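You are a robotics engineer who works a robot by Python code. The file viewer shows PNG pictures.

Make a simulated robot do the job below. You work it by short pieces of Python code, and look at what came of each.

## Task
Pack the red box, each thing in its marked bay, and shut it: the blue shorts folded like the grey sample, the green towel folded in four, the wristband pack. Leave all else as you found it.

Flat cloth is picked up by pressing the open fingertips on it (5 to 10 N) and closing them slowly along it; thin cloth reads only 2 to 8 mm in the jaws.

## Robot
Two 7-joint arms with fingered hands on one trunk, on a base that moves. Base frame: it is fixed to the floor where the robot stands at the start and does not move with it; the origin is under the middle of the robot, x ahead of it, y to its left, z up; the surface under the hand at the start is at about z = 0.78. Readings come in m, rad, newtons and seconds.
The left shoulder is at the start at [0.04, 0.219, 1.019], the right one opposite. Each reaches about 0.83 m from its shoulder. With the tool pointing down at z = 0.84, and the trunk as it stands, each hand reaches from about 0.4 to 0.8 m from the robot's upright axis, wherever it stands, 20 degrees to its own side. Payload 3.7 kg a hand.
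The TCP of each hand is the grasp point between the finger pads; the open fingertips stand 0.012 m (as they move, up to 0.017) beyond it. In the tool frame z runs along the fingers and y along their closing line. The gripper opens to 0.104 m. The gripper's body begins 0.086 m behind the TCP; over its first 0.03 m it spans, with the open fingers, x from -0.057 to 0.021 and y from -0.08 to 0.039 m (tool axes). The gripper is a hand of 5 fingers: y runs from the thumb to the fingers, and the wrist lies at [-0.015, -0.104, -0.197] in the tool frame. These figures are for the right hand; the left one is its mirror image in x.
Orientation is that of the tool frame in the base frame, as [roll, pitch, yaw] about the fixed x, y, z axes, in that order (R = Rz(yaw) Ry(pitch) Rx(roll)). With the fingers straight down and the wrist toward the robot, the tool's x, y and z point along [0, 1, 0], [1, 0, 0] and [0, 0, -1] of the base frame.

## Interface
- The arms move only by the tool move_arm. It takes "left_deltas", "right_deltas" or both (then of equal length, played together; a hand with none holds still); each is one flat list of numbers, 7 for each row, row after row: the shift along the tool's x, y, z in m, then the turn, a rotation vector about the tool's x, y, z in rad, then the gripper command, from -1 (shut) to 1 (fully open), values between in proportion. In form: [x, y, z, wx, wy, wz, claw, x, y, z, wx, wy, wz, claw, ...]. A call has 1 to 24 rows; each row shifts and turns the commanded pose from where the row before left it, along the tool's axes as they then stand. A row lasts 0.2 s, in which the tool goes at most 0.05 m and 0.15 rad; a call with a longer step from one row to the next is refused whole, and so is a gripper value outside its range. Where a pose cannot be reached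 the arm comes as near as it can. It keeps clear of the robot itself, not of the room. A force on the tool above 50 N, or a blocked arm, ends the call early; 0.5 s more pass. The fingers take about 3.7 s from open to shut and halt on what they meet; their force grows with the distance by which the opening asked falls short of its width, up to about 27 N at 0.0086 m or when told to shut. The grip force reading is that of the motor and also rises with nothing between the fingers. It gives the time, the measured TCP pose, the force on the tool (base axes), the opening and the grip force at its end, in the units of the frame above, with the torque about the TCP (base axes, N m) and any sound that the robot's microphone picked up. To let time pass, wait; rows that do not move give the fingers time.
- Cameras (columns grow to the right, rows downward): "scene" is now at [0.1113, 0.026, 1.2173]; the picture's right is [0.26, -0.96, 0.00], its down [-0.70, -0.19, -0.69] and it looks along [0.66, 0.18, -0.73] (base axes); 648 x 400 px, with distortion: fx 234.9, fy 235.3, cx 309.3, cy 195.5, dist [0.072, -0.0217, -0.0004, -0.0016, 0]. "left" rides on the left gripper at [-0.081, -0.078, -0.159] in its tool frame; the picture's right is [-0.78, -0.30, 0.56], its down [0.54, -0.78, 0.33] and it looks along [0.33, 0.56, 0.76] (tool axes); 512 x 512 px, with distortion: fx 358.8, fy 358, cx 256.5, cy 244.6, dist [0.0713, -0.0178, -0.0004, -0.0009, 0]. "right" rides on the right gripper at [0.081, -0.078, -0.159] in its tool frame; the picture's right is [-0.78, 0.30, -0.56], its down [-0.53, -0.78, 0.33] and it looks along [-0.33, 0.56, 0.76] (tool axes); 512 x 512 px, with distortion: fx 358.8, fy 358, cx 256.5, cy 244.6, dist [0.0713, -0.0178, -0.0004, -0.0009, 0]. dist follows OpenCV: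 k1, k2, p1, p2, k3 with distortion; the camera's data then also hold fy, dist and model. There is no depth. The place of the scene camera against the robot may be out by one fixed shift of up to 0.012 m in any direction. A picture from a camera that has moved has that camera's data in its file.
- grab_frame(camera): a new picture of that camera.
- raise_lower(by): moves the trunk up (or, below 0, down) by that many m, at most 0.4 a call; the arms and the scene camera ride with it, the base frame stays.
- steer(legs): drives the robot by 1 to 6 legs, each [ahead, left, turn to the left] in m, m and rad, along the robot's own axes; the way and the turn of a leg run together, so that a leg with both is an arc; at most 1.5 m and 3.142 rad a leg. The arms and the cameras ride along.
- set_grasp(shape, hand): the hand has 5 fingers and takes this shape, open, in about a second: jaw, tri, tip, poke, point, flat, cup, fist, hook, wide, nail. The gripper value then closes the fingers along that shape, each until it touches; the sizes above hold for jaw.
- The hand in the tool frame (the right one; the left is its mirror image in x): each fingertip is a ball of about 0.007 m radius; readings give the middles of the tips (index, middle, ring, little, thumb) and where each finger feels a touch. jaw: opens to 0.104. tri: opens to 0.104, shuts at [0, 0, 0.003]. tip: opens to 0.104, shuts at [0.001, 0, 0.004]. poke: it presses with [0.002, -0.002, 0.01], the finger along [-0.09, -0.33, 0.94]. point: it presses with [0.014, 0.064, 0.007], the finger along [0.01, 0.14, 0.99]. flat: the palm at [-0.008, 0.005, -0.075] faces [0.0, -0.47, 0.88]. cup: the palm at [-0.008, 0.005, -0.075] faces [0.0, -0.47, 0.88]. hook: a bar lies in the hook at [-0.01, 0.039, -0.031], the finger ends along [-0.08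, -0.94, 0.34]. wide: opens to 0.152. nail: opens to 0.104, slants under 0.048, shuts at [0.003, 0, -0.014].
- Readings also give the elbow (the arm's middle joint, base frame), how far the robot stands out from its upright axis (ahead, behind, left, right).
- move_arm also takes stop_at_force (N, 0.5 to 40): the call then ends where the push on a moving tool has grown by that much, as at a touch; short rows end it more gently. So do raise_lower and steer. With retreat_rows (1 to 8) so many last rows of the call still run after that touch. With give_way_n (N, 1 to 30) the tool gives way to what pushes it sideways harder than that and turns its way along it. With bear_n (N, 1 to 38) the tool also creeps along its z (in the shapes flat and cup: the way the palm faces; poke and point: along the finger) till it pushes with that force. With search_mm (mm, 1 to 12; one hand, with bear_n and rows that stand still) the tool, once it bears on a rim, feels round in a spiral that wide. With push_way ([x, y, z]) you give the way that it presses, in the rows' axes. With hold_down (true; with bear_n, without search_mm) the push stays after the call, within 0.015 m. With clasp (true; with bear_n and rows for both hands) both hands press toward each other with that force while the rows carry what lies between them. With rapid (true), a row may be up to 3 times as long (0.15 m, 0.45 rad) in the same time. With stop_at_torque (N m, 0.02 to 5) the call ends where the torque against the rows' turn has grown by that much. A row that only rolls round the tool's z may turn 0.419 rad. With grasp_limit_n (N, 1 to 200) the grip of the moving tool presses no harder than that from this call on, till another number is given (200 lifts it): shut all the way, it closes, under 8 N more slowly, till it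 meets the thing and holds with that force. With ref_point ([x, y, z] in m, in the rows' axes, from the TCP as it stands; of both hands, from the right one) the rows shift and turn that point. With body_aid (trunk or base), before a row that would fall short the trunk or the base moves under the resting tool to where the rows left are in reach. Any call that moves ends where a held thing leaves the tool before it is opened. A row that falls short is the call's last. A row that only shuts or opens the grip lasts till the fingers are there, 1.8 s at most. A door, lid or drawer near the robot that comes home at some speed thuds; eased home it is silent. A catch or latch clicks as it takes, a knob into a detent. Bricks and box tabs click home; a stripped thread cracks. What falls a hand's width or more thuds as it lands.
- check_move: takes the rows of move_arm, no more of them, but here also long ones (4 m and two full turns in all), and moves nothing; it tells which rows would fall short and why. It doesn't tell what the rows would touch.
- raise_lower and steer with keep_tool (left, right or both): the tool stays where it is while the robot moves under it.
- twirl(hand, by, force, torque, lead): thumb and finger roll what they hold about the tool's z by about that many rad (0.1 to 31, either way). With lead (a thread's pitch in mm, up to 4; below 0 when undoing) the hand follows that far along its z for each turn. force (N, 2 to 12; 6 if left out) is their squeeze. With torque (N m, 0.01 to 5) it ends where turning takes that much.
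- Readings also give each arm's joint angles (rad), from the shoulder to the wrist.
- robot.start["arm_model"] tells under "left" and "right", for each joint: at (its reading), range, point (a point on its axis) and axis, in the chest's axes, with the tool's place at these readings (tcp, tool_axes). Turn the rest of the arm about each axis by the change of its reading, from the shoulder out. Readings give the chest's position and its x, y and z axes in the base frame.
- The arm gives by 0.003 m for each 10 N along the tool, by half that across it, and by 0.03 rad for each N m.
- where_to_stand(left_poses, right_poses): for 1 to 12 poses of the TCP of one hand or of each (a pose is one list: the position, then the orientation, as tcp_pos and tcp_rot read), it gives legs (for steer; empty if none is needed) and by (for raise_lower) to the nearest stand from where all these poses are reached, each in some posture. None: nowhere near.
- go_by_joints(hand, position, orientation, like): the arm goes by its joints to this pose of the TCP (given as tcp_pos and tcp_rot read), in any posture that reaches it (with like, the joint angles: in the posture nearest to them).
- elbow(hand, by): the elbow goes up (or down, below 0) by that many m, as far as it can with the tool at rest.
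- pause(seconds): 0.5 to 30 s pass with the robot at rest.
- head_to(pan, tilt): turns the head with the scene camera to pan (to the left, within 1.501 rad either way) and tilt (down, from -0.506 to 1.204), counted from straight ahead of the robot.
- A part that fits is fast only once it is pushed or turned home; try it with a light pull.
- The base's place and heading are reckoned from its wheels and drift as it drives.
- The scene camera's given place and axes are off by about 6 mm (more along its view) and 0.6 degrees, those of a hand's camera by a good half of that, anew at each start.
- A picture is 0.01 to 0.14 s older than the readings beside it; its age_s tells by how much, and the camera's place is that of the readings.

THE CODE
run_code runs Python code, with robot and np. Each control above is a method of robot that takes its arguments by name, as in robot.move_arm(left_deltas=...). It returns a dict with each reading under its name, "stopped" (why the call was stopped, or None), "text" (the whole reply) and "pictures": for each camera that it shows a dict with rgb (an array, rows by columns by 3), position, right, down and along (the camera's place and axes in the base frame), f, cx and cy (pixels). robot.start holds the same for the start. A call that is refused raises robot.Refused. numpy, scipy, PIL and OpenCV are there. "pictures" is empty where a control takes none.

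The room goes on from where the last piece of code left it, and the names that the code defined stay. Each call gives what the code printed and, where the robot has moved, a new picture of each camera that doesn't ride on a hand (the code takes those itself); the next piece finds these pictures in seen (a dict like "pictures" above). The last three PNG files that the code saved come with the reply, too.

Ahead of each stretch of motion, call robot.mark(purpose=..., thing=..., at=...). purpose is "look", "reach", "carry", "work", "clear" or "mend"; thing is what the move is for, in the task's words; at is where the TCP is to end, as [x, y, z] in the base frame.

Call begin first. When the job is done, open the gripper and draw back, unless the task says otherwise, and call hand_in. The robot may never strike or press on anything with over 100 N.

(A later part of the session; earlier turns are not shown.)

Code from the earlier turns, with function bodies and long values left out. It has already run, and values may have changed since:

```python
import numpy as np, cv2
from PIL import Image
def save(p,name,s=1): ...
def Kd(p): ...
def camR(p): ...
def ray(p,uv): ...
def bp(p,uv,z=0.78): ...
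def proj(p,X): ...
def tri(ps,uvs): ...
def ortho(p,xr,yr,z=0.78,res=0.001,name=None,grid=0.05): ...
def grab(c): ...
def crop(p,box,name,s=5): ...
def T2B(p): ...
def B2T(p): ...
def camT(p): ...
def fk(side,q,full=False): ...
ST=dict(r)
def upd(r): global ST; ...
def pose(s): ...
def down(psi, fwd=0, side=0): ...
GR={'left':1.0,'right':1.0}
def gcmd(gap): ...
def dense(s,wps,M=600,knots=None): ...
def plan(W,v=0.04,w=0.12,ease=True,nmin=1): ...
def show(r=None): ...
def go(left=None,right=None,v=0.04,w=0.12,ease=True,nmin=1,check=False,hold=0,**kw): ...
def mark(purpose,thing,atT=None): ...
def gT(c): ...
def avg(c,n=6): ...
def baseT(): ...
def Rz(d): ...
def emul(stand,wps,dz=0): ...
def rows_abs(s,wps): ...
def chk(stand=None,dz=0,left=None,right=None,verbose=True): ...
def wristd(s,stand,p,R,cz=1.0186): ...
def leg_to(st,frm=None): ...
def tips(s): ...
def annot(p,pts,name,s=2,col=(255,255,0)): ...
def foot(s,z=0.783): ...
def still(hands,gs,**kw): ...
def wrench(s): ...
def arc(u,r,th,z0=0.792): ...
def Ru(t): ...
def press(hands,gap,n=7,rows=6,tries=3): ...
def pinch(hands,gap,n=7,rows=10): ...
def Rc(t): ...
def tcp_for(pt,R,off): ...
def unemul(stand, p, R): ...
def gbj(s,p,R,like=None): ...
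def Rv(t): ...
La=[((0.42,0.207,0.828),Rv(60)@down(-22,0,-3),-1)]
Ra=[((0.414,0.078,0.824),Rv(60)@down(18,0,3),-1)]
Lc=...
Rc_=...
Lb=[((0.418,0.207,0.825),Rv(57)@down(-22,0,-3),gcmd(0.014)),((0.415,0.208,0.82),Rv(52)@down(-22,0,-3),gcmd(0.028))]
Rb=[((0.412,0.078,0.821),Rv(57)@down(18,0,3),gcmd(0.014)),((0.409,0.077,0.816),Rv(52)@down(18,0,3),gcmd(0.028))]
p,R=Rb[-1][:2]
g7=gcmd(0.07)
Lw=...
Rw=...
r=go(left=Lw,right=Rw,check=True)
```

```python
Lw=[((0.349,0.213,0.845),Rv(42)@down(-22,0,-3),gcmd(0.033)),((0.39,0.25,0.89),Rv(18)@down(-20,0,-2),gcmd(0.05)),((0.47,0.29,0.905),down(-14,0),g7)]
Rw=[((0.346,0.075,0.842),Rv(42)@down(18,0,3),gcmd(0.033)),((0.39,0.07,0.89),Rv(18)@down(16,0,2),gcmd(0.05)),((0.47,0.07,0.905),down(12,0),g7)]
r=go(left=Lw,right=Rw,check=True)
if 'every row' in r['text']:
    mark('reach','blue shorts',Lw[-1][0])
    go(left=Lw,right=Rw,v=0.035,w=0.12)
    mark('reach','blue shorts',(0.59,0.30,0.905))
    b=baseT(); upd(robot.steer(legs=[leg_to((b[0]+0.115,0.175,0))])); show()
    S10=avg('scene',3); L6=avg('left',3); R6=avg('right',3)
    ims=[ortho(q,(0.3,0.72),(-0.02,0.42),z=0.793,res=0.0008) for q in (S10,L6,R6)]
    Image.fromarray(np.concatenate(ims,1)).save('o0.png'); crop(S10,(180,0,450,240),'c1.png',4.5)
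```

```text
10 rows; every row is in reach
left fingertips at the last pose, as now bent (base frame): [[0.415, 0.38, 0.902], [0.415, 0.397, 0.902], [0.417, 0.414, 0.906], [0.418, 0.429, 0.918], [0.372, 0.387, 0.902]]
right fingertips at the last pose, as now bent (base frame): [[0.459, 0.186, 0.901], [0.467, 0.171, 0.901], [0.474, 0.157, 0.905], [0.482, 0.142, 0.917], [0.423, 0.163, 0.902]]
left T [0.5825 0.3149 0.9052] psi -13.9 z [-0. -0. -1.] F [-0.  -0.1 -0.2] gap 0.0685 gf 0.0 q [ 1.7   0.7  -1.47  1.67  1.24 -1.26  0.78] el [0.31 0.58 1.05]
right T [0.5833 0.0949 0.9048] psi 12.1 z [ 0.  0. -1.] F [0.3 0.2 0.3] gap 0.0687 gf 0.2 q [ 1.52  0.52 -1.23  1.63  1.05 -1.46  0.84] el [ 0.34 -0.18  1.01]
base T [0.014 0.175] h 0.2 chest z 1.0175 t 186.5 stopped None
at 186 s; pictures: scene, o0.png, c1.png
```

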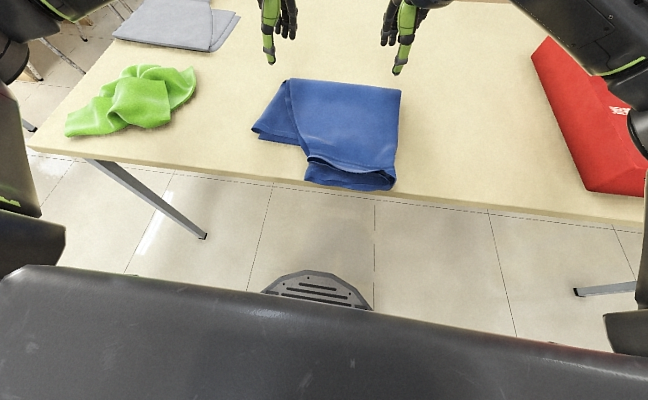

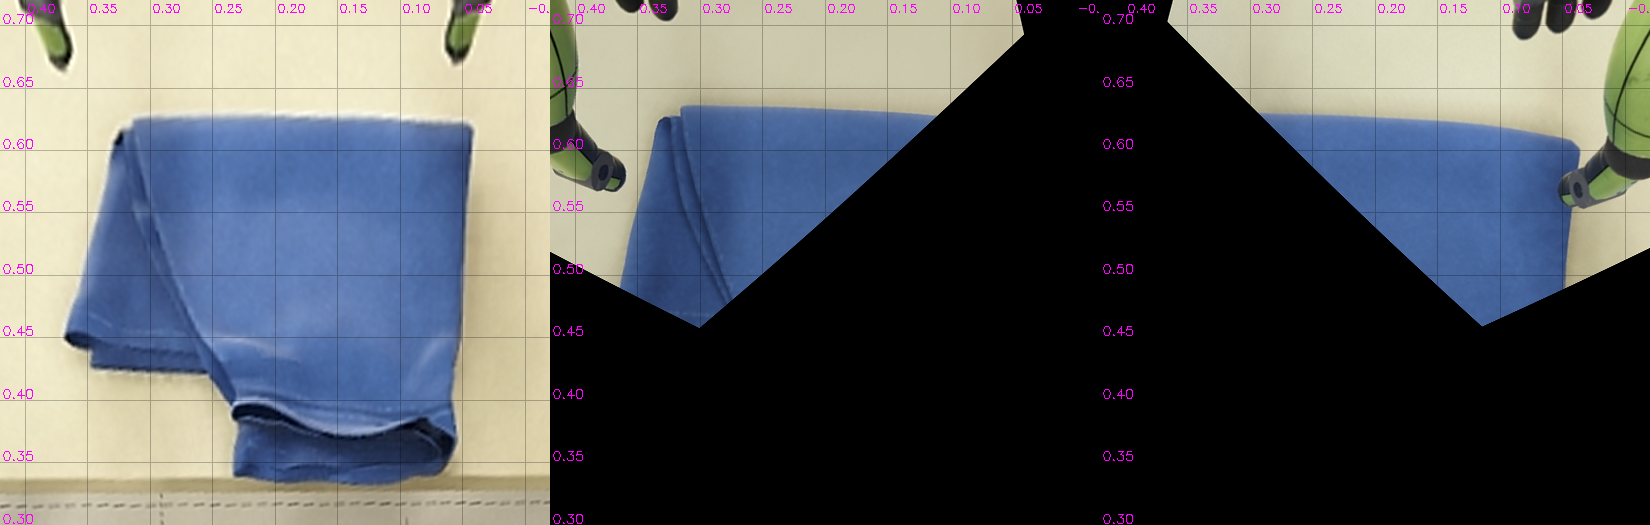

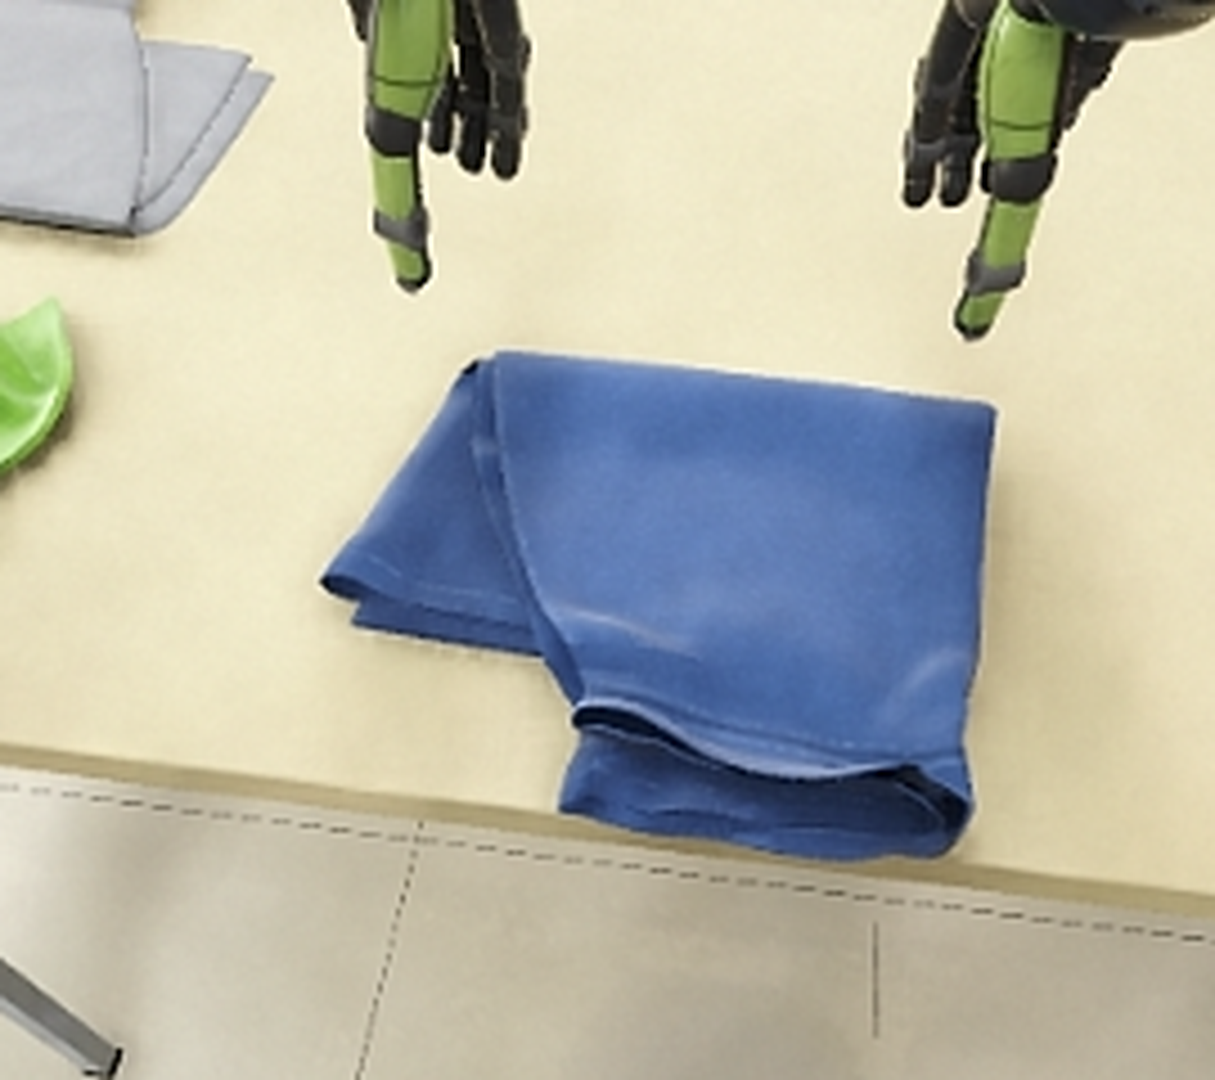

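```python
g7=gcmd(0.068)
RL=down(-15,-7,0); RR=down(11,-7,0)
Lw=[((0.602,0.285,0.85),down(-15,-5),g7),((0.604,0.275,0.806),RL,g7)]
Rw=[((0.596,0.10,0.85),down(11,-5),g7),((0.597,0.10,0.804),RR,g7)]
r=go(left=Lw,right=Rw,check=True)
for w,s in ((Lw,-1),(Rw,1)): print(w[-1][0]+w[-1][1]@np.array([0.081*s,-0.078,-0.159]))
if 'every row' in r['text']:
    mark('reach','blue shorts',Lw[-1][0])
    go(left=Lw,right=Rw,v=0.025)
    r=press(['left','right'],0.068,8,rows=6); show(); print(wrench('left'),wrench('right')); print(tips('left').round(4),tips('right').round(4))
    save(gT('left'),'l.png',1.7); save(gT('right'),'r.png',1.7)
```

```text
3 rows; every row is in reach
left fingertips at the last pose, as now bent (base frame): [[0.569, 0.393, 0.797], [0.57, 0.41, 0.797], [0.571, 0.426, 0.801], [0.574, 0.441, 0.813], [0.486, 0.402, 0.809]]
right fingertips at the last pose, as now bent (base frame): [[0.596, 0.251, 0.794], [0.603, 0.235, 0.794], [0.61, 0.221, 0.798], [0.619, 0.208, 0.811], [0.522, 0.212, 0.806]]
[0.52697199 0.21178222 0.97332065]
[0.52456948 0.16843699 0.97132065]
left T [0.6042 0.274  0.8003] psi -15.0 z [-0.1   0.03 -0.99] F [-0.4  1.   8.6] gap 0.0685 gf 0.1 q [ 1.54  0.52 -1.56  1.47  1.18 -1.16  0.76] el [0.34 0.54 1.01]
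right T [0.5964 0.0991 0.795 ] psi 11.1 z [-0.11 -0.02 -0.99] F [ 1.5 -0.1  6.4] gap 0.0676 gf 0.1 q [ 1.36  0.45 -1.3   1.48  0.98 -1.36  0.81] el [ 0.34 -0.16  0.96]
base T [0.014 0.175] h 0.2 chest z 1.018 t 190.4 stopped None
(array([ 0.86, -1.53, -8.49]), array([-0.291, -0.032, -0.036])) (array([-0.43,  0.73, -6.52]), array([-0.15 , -0.053,  0.026]))
[[0.6407 0.258  0.7905]
 [0.6452 0.2742 0.7918]
 [0.6514 0.2895 0.7966]
 [0.6569 0.3027 0.8084]
 [0.5638 0.2851 0.801 ]] [[0.6353 0.1129 0.7863]
 [0.6381 0.0951 0.7872]
 [0.6423 0.0807 0.7903]
 [0.6493 0.0657 0.8028]
 [0.5557 0.0917 0.7971]]
at 190 s; pictures: scene, l.png, r.png
```

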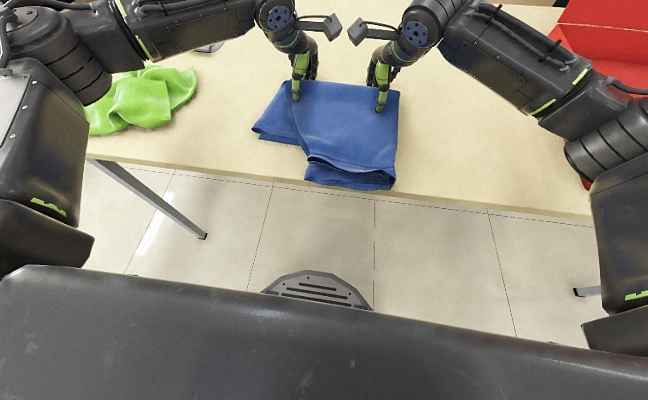

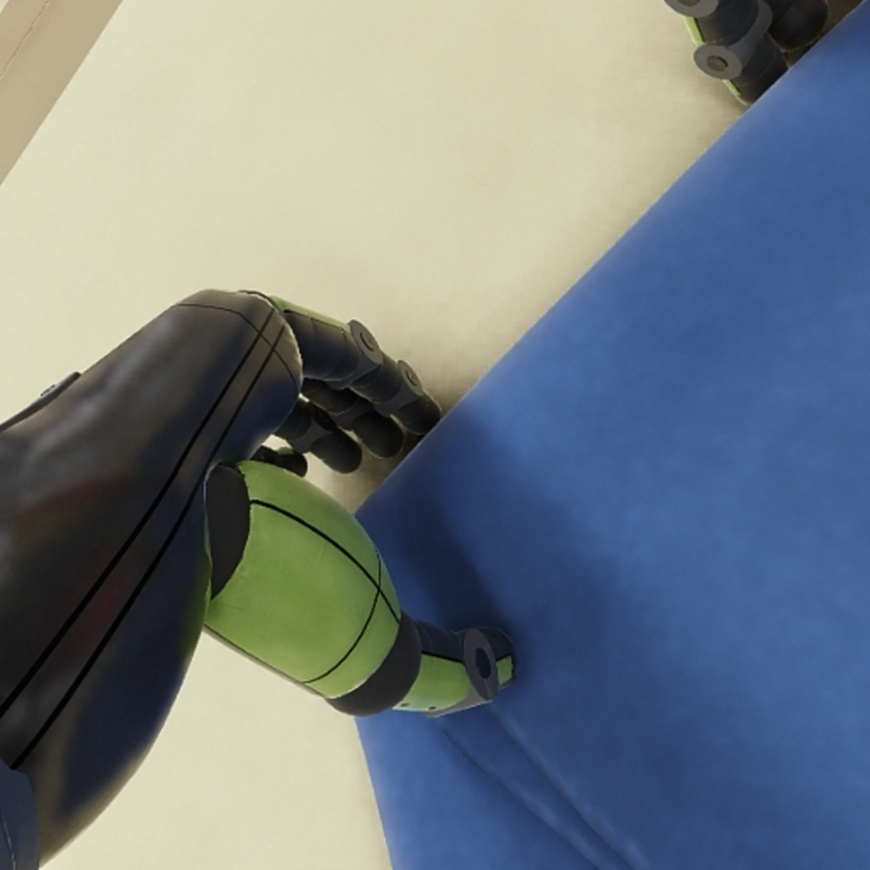

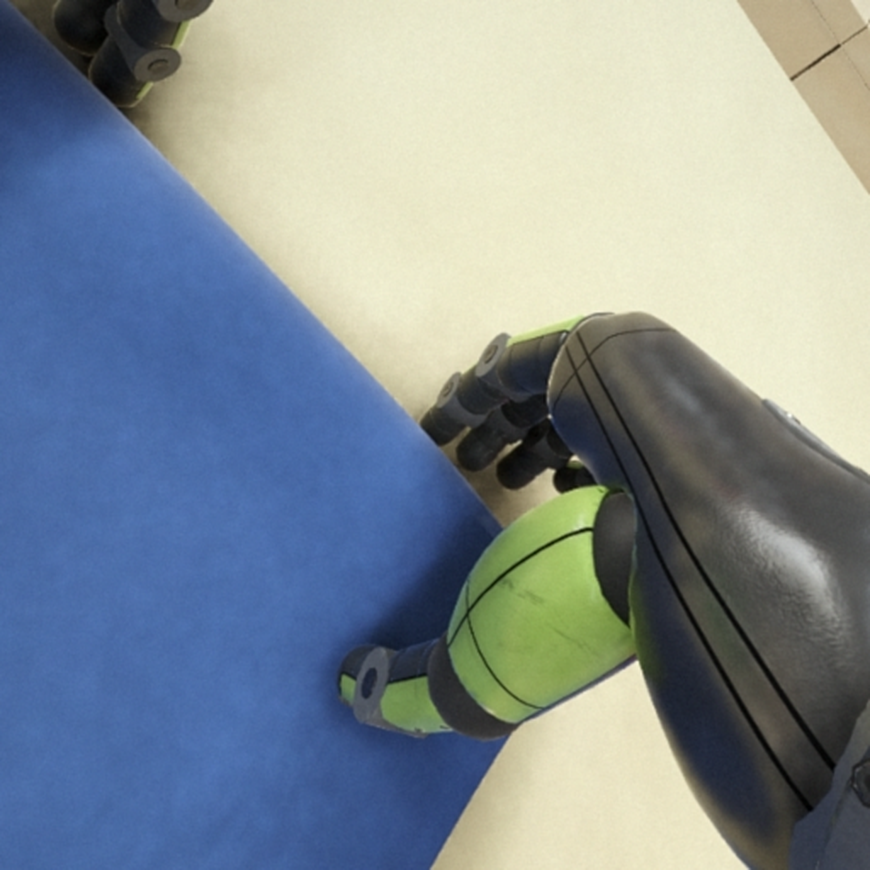

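```python
pl,_=pose('left'); pr,_=pose('right')
mark('work','blue shorts',pl)
r=go(left=[(pl,down(-15,-7.5),gcmd(0.05)),(pl,down(-15,-13),-1)],right=[(pr,down(11,-7.5),gcmd(0.05)),(pr,down(11,-13),-1)],check=True)
def close_tilt(hands,g0,tilts,n=8):
    gs=np.linspace(gcmd(g0),-1,len(tilts)+1)[1:]
    rows=[x for g,t in zip(gs,tilts) for x in (0,0,0,float(np.radians(t)),0,0,float(g))]+[0,0,0,0,0,0,-1]
    r=upd(robot.move_arm(**{s+'_deltas':rows for s in hands},bear_n=n))
    for s in hands: GR[s]=-1
    return r
r=close_tilt(['left','right'],0.068,[0,0,0,0.5,0.6,0.7,0.8,0.9,1,1,0.5,0,0,0]); show(); print(ST['left_fingertips'],ST['right_fingertips'])
save(gT('left'),'l.png',1.7); save(gT('right'),'r.png',1.7); crop(gT('scene'),(200,0,450,220),'c1.png',4.5)
```

```text
2 rows; every row is in reach
left fingertips at the last pose, as now bent (base frame): [[0.564, 0.393, 0.78], [0.565, 0.41, 0.781], [0.569, 0.426, 0.784], [0.572, 0.441, 0.796], [0.486, 0.402, 0.801]]
right fingertips at the last pose, as now bent (base frame): [[0.592, 0.249, 0.776], [0.599, 0.233, 0.776], [0.607, 0.22, 0.78], [0.618, 0.207, 0.792], [0.521, 0.211, 0.797]]
left T [0.6033 0.2739 0.7989] psi -14.9 z [-0.21  0.05 -0.98] F [ 0.5 -0.7  8.6] gap 0.0128 gf 27.2 q [ 1.55  0.46 -1.54  1.34  1.29 -1.24  0.66] el [0.35 0.52 1.01]
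right T [0.5959 0.1002 0.7943] psi 11.3 z [-0.22 -0.04 -0.98] F [-0.2  0.4  8.7] gap 0.0128 gf 27.7 q [ 1.38  0.39 -1.28  1.36  1.07 -1.42  0.73] el [ 0.35 -0.15  0.97]
base T [0.014 0.175] h 0.2 chest z 1.018 t 194.9 stopped None
[[-0.0077, 0.0141, 0.0048], [0.0111, 0.0131, 0.0029], [0.0281, 0.0111, 0.0013], [0.0431, 0.0116, -0.0111], [-0.0023, -0.0086, 0.0003]] [[0.0037, 0.014, 0.0047], [-0.0112, 0.0129, 0.0036], [-0.0262, 0.0126, -0.0003], [-0.0432, 0.0111, -0.0112], [0.002, -0.0092, 0.0006]]
at 196 s; pictures: scene, l.png, r.png, c1.png
```

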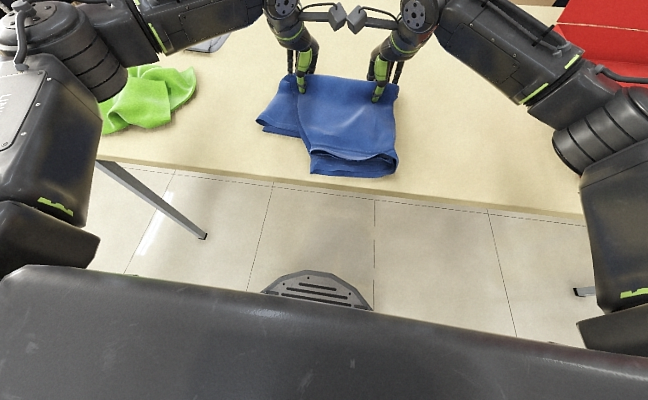

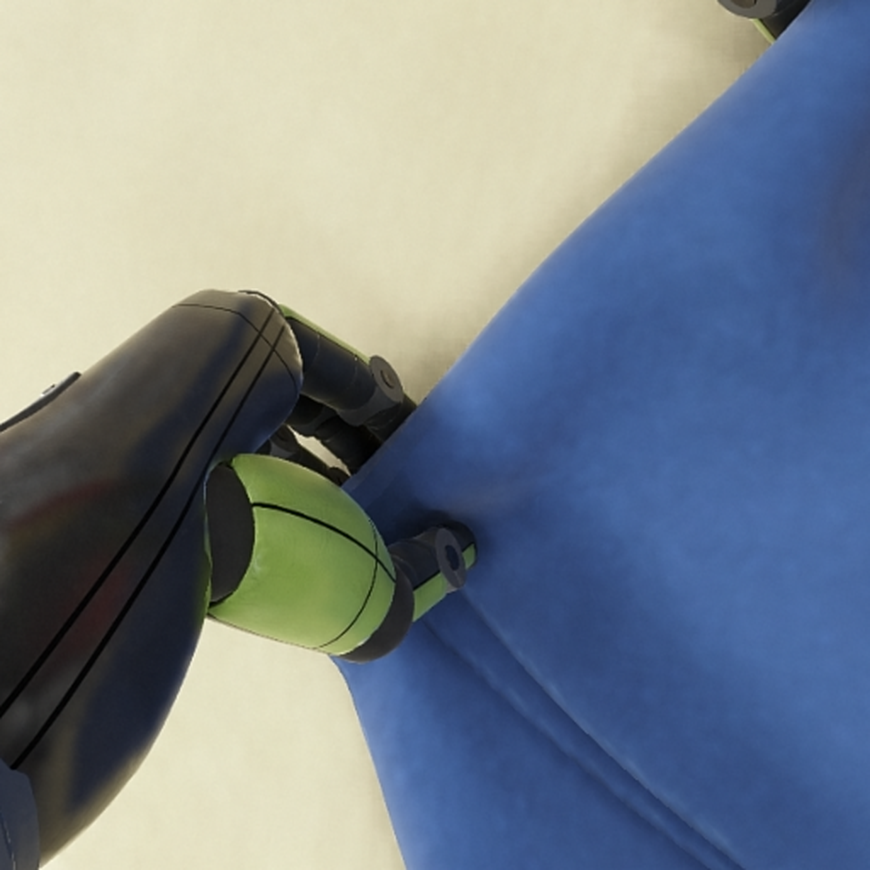

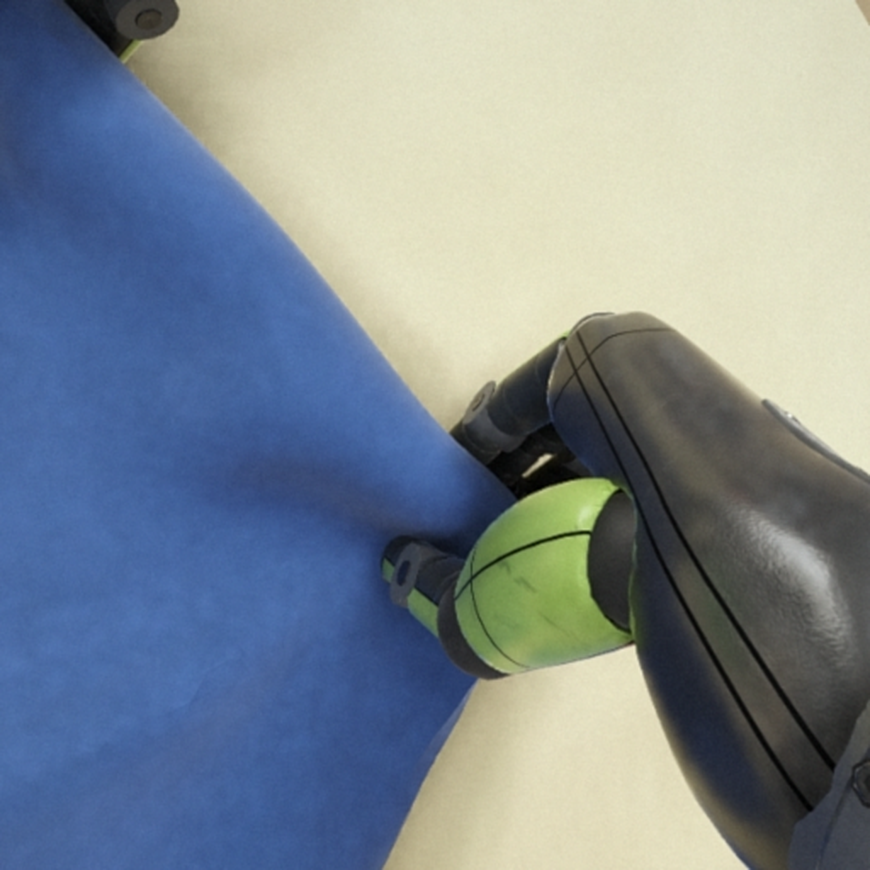

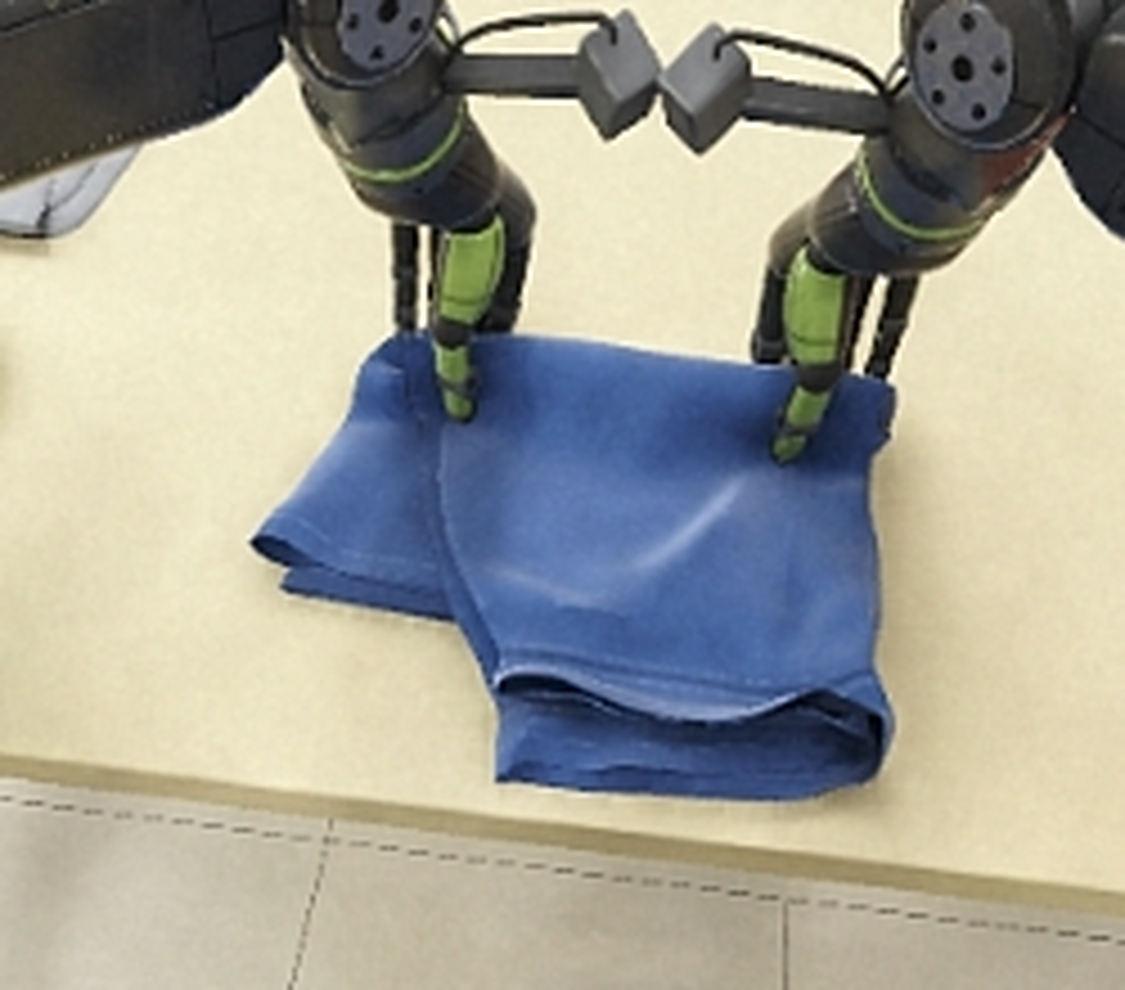

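```python
pl,_=pose('left'); pr,_=pose('right')
Lw=[((0.598,0.2745,0.85),down(-15,-6)),((0.555,0.275,0.98),down(-15,8)),((0.515,0.275,1.115),down(-15,20))]
Rw=[((0.591,0.0995,0.845),down(11,-6)),((0.551,0.099,0.975),down(13,8)),((0.513,0.099,1.11),down(14,20))]
r=go(left=Lw,right=Rw,check=True)
if 'every row' in r['text']:
    mark('carry','blue shorts',Lw[-1][0])
    go(left=Lw,right=Rw,v=0.03); show()
    save(gT('left'),'l.png',1.4); save(gT('right'),'r.png',1.4); save(gT('scene'),'s.png',2)
```

```text
11 rows; every row is in reach
left fingertips at the last pose, as now bent (base frame): [[0.457, 0.379, 1.111], [0.456, 0.391, 1.11], [0.453, 0.409, 1.112], [0.449, 0.423, 1.125], [0.435, 0.381, 1.106]]
right fingertips at the last pose, as now bent (base frame): [[0.488, 0.224, 1.106], [0.496, 0.206, 1.106], [0.501, 0.191, 1.109], [0.503, 0.174, 1.119], [0.47, 0.209, 1.101]]
left T [0.5169 0.2742 1.1104] psi -15.4 z [ 0.32 -0.08 -0.94] F [-0.3 -2.1 -2. ] gap 0.0082 gf 26.8 q [ 2.02  0.69 -1.27  1.86  1.28 -1.44  0.94] el [0.28 0.58 1.13]
right T [0.5144 0.1008 1.1053] psi 13.8 z [ 0.32  0.08 -0.94] F [ 0.1  2.  -1.5] gap 0.0063 gf 27.4 q [ 1.81  0.55 -1.01  1.87  1.1  -1.66  0.94] el [ 0.32 -0.19  1.09]
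base T [0.014 0.175] h 0.2 chest z 1.0175 t 199.3 stopped None
at 200 s; pictures: scene, l.png, r.png, s.png
```

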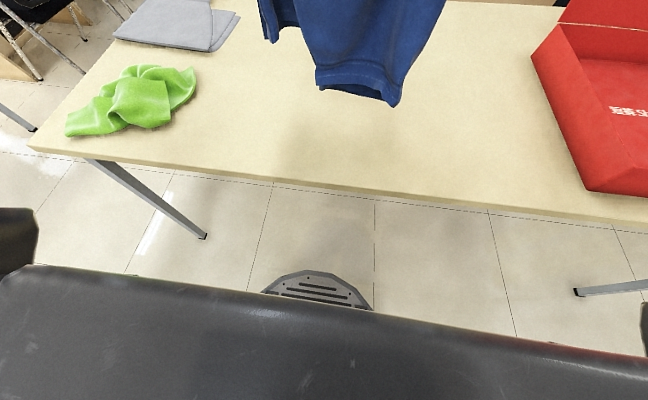

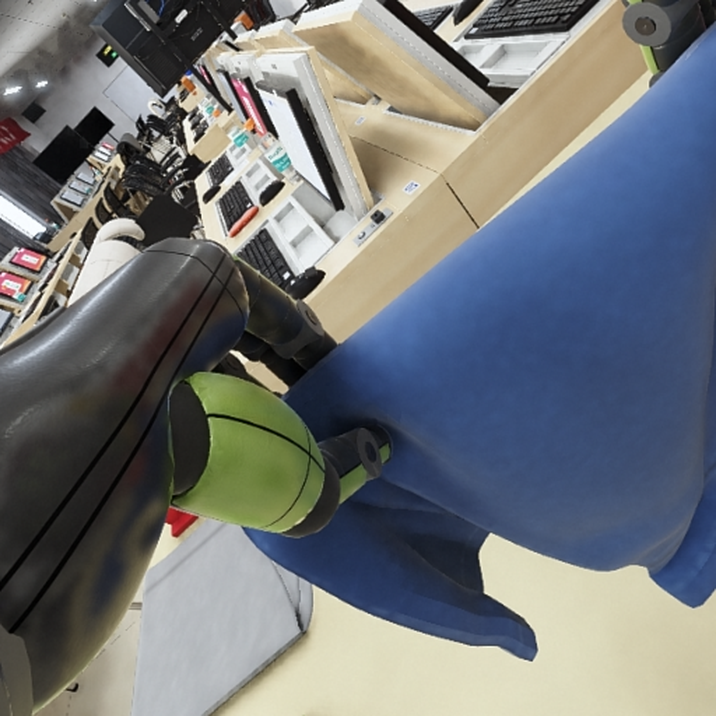

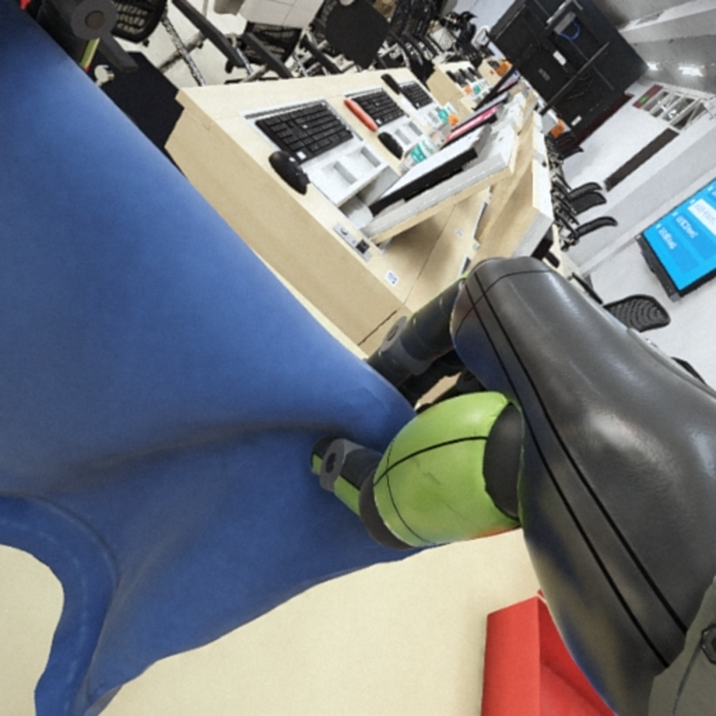

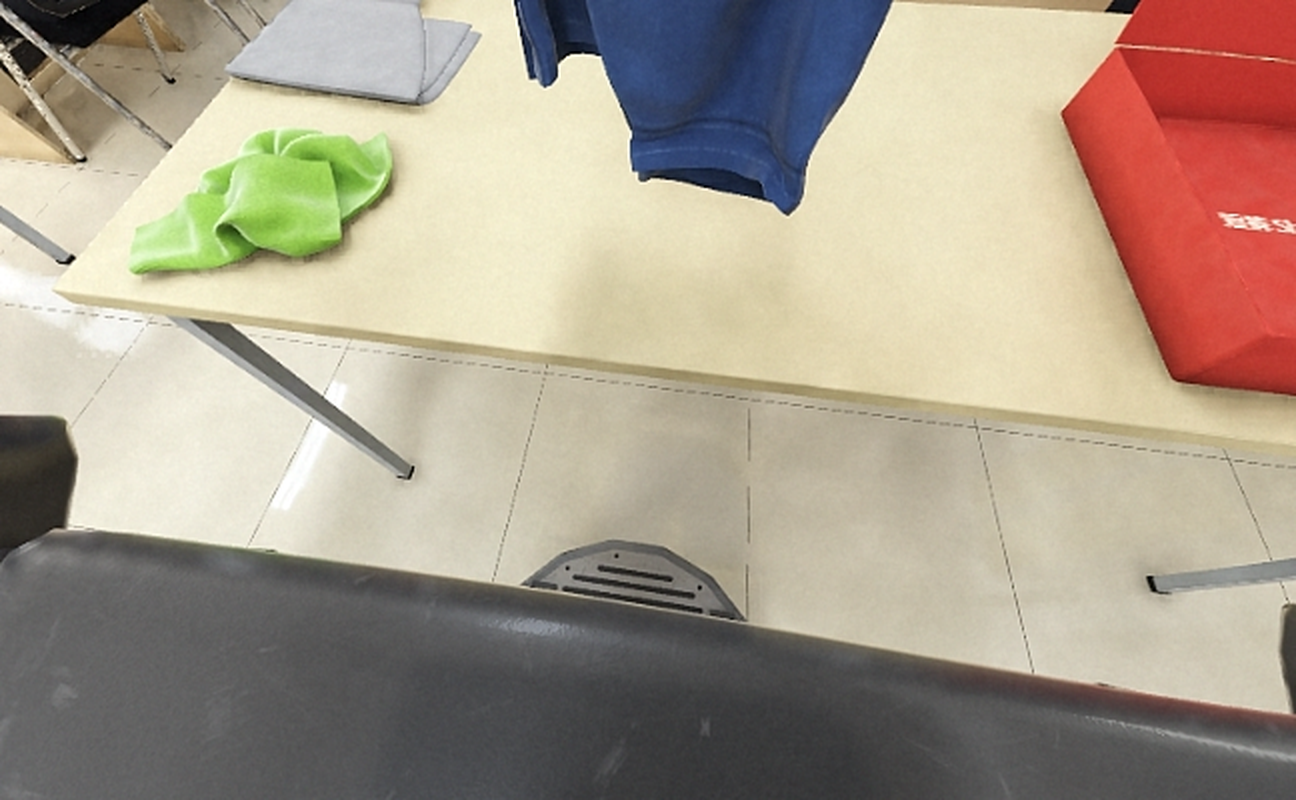

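```python
print('lowest',tri([gT('scene'),gT('right')],[(789/2,213/2),(60/1.4,760/1.4)])[0] if False else bp(gT('scene'),[(394.5,106.5)],0.88))
mark('carry','blue shorts',(0.535,-0.415,1.11))
upd(robot.steer(legs=[leg_to((0.035,-0.512,0))])); show()
robot.pause(seconds=0.8)
S11=avg('scene',3); save(S11,'s.png',2)
a=ortho(S11,(0.33,0.9),(-0.98,-0.22),z=0.783,res=0.001); b=ortho(S11,(0.33,0.9),(-0.98,-0.22),z=0.856,res=0.001)
Image.fromarray(np.concatenate([a,b],1)).save('o0.png'); R8=gT('right'); save(R8,'r.png',1.5)
```

```text
lowest [[0.46366848 0.08505045 0.88      ]]
left T [ 0.5395 -0.4115  1.1104] psi -14.6 z [ 0.32 -0.08 -0.94] F [-0.4 -2.8 -1.9] gap 0.0082 gf 26.9 q [ 2.01  0.7  -1.27  1.86  1.28 -1.44  0.94] el [ 0.3  -0.1   1.13]
right T [ 0.5398 -0.585   1.1047] psi 14.6 z [ 0.32  0.08 -0.94] F [-0.1  2.1 -1. ] gap 0.0061 gf 27.4 q [ 1.81  0.55 -1.01  1.87  1.1  -1.66  0.95] el [ 0.36 -0.88  1.09]
base T [ 0.037 -0.52 ] h 1.1 chest z 1.0175 t 207.2 stopped None
at 209 s; pictures: scene, s.png, o0.png, r.png
```

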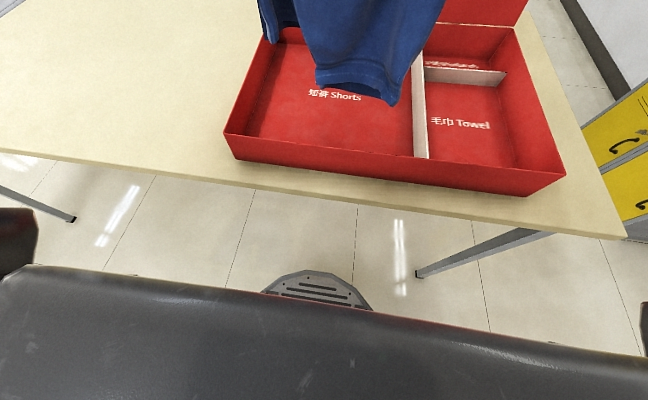

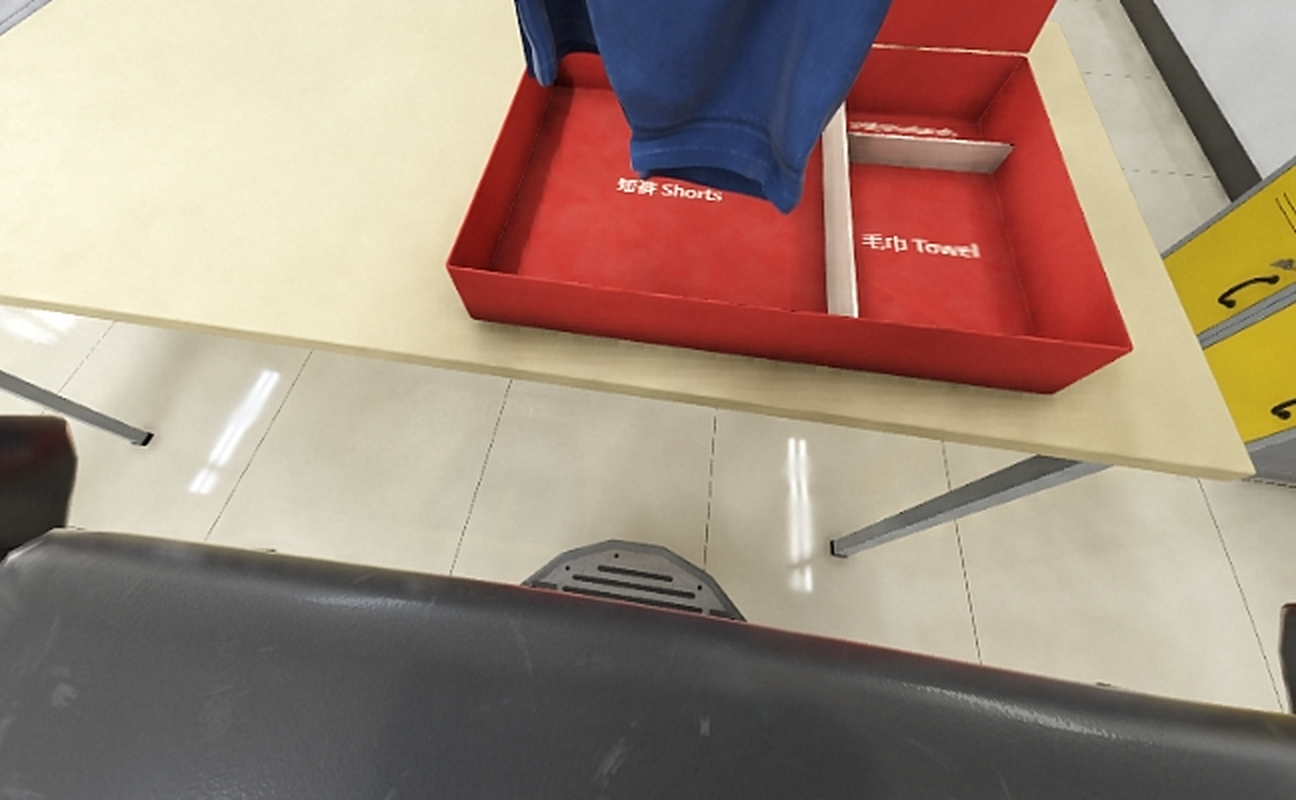

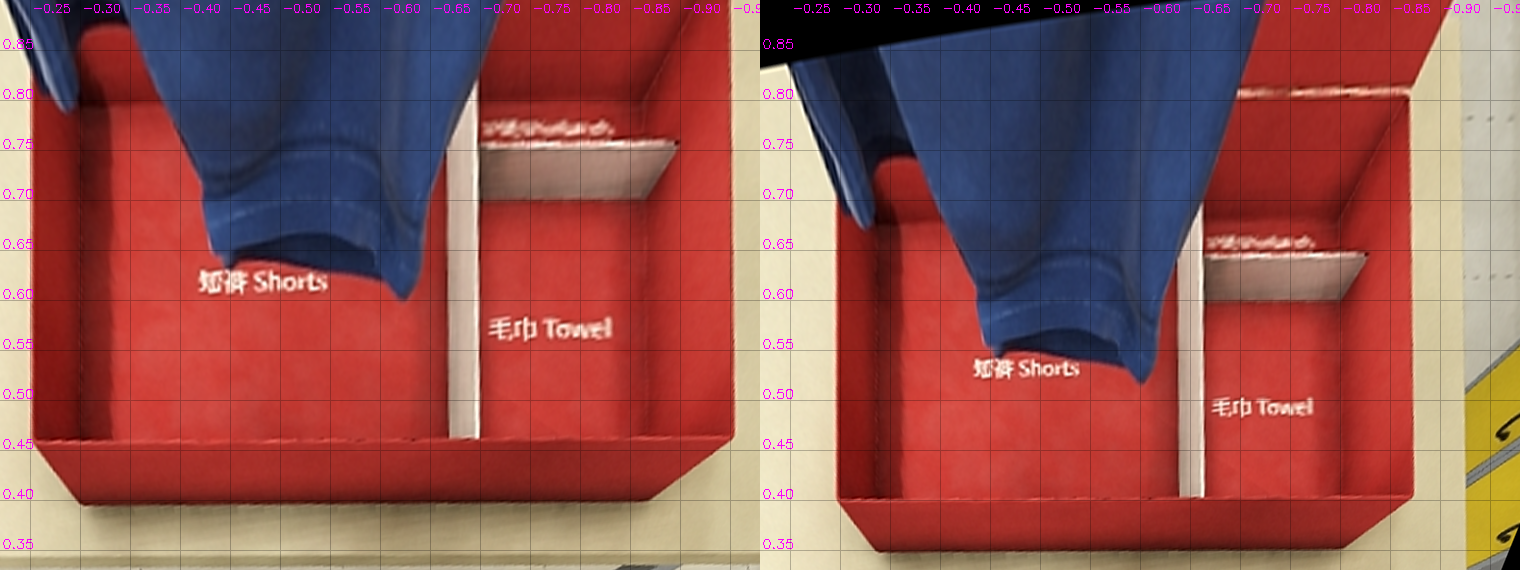

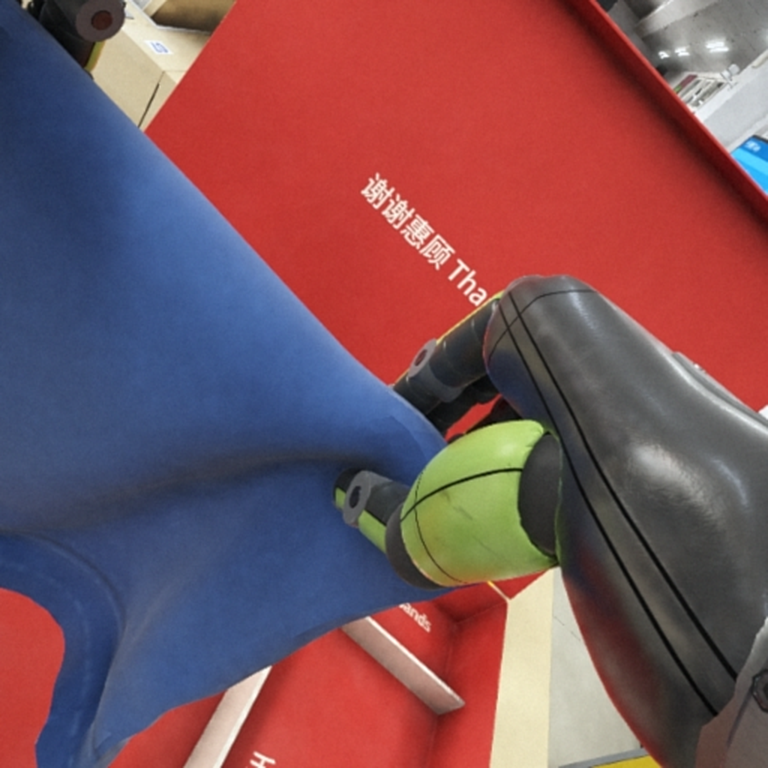

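```python
vl,vr=-0.416,-0.589
Lw=[((0.505,vl,1.04),down(-15,17)),((0.535,vl,0.94),down(-15,12)),((0.61,vl,0.865),down(-15,3))]
Rw=[((0.504,vr,1.035),down(14,17)),((0.534,vr,0.935),down(14,12)),((0.609,vr,0.86),down(14,3))]
r=go(left=Lw,right=Rw,check=True)
if 'every row' in r['text']:
    mark('carry','blue shorts',Lw[-1][0])
    go(left=Lw,right=Rw,v=0.025); show()
    save(gT('left'),'l.png',1.4); save(gT('right'),'r.png',1.4); crop(gT('scene'),(200,0,470,200),'c1.png',4.5)
```

```text
10 rows; every row is in reach
left fingertips at the last pose, as now bent (base frame): [[0.701, -0.272, 0.86], [0.699, -0.259, 0.861], [0.694, -0.242, 0.864], [0.695, -0.228, 0.877], [0.678, -0.271, 0.863]]
right fingertips at the last pose, as now bent (base frame): [[0.736, -0.43, 0.855], [0.738, -0.443, 0.856], [0.742, -0.46, 0.86], [0.748, -0.474, 0.872], [0.716, -0.439, 0.857]]
left T [ 0.6102 -0.414   0.8646] psi -15.2 z [ 0.05 -0.02 -1.  ] F [-0.5 -1.6 -0.8] gap 0.0082 gf 26.6 q [ 1.62  0.62 -1.51  1.7   1.09 -1.18  0.89] el [ 0.34 -0.12  1.03]
right T [ 0.6084 -0.5855  0.86  ] psi 14.1 z [ 0.05  0.01 -1.  ] F [0.1 1.6 0. ] gap 0.0055 gf 26.4 q [ 1.4   0.55 -1.23  1.71  0.92 -1.39  0.87] el [ 0.36 -0.88  0.98]
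base T [ 0.039 -0.513] h 0.9 chest z 1.0174 t 213.0 stopped None
at 213 s; pictures: scene, l.png, r.png, c1.png
```

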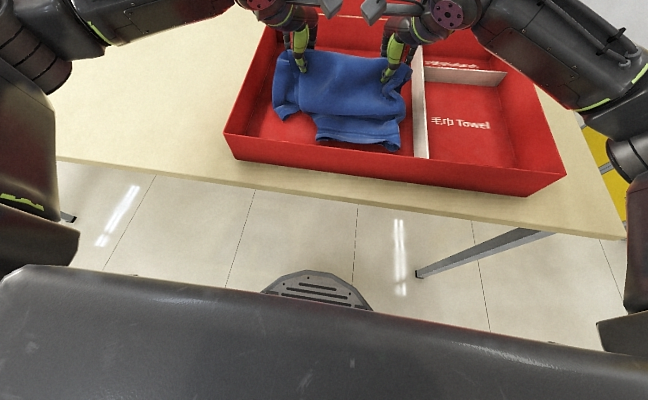

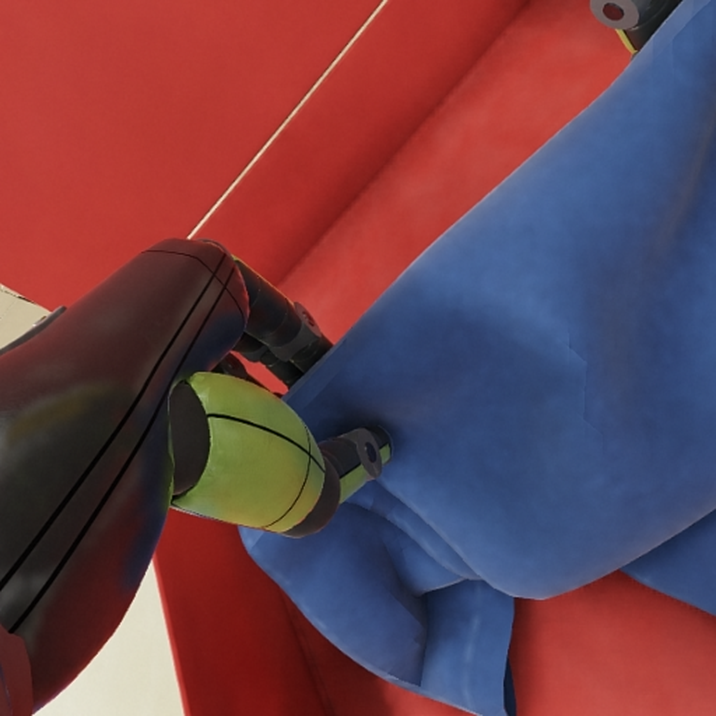

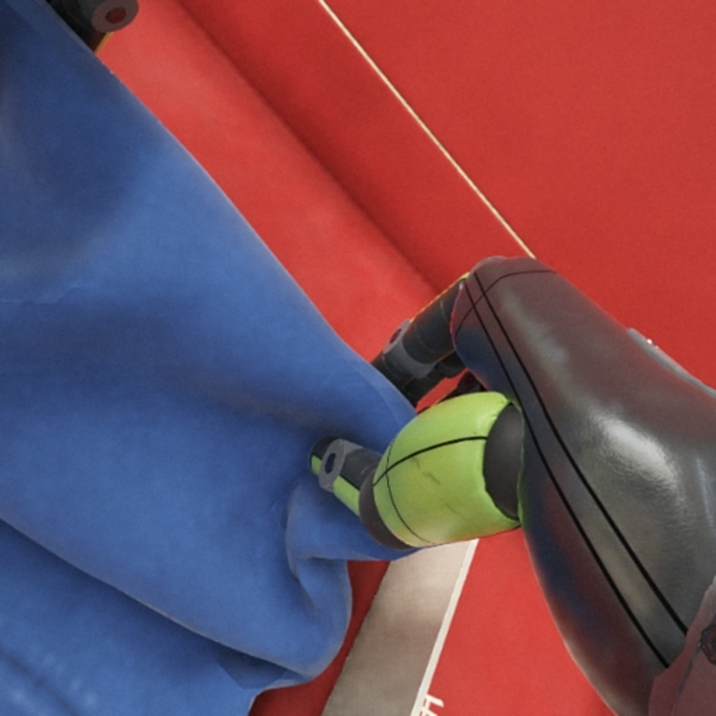

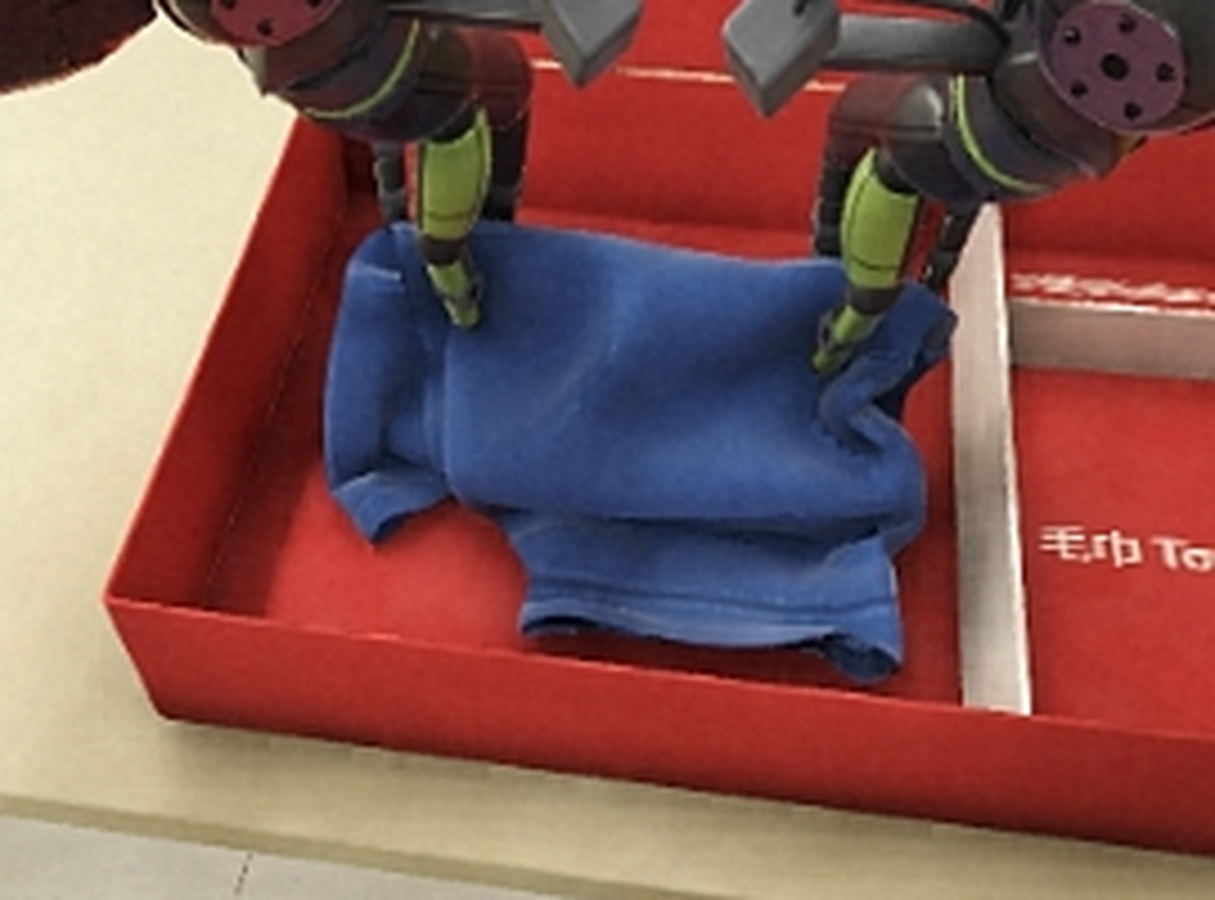

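```python
Lw=[((0.665,vl,0.857),down(-15,4)),((0.70,vl,0.838),down(-15,4)),((0.708,vl,0.812),down(-15,3))]
Rw=[((0.664,vr+0.002,0.852),down(14,4)),((0.699,vr+0.002,0.833),down(14,4)),((0.707,vr+0.002,0.807),down(14,3))]
r=go(left=Lw,right=Rw,check=True)
if 'every row' in r['text']:
    mark('carry','blue shorts',Lw[-1][0])
    go(left=Lw,right=Rw,v=0.02); show()
    save(gT('left'),'l.png',1.4); save(gT('right'),'r.png',1.4); crop(gT('scene'),(200,0,470,200),'c1.png',4.5)
```

```text
5 rows; every row is in reach
left fingertips at the last pose, as now bent (base frame): [[0.796, -0.251, 0.808], [0.795, -0.239, 0.808], [0.79, -0.222, 0.811], [0.791, -0.208, 0.824], [0.774, -0.252, 0.81]]
right fingertips at the last pose, as now bent (base frame): [[0.832, -0.412, 0.803], [0.834, -0.423, 0.804], [0.837, -0.441, 0.808], [0.845, -0.454, 0.819], [0.812, -0.419, 0.804]]
left T [ 0.7091 -0.4157  0.814 ] psi -14.6 z [ 0.05 -0.02 -1.  ] F [ 0.7 -1.1  3. ] gap 0.008 gf 27.1 q [ 1.52  0.4  -1.52  1.18  1.14 -0.98  0.62] el [ 0.37 -0.18  1.  ]
right T [ 0.7074 -0.5867  0.8101] psi 14.0 z [ 0.05  0.02 -1.  ] F [1.1 1.6 3.6] gap 0.0055 gf 27.0 q [ 1.37  0.38 -1.26  1.21  0.92 -1.13  0.62] el [ 0.38 -0.83  0.96]
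base T [ 0.039 -0.513] h 0.9 chest z 1.0175 t 215.4 stopped None
at 216 s; pictures: scene, l.png, r.png, c1.png
```

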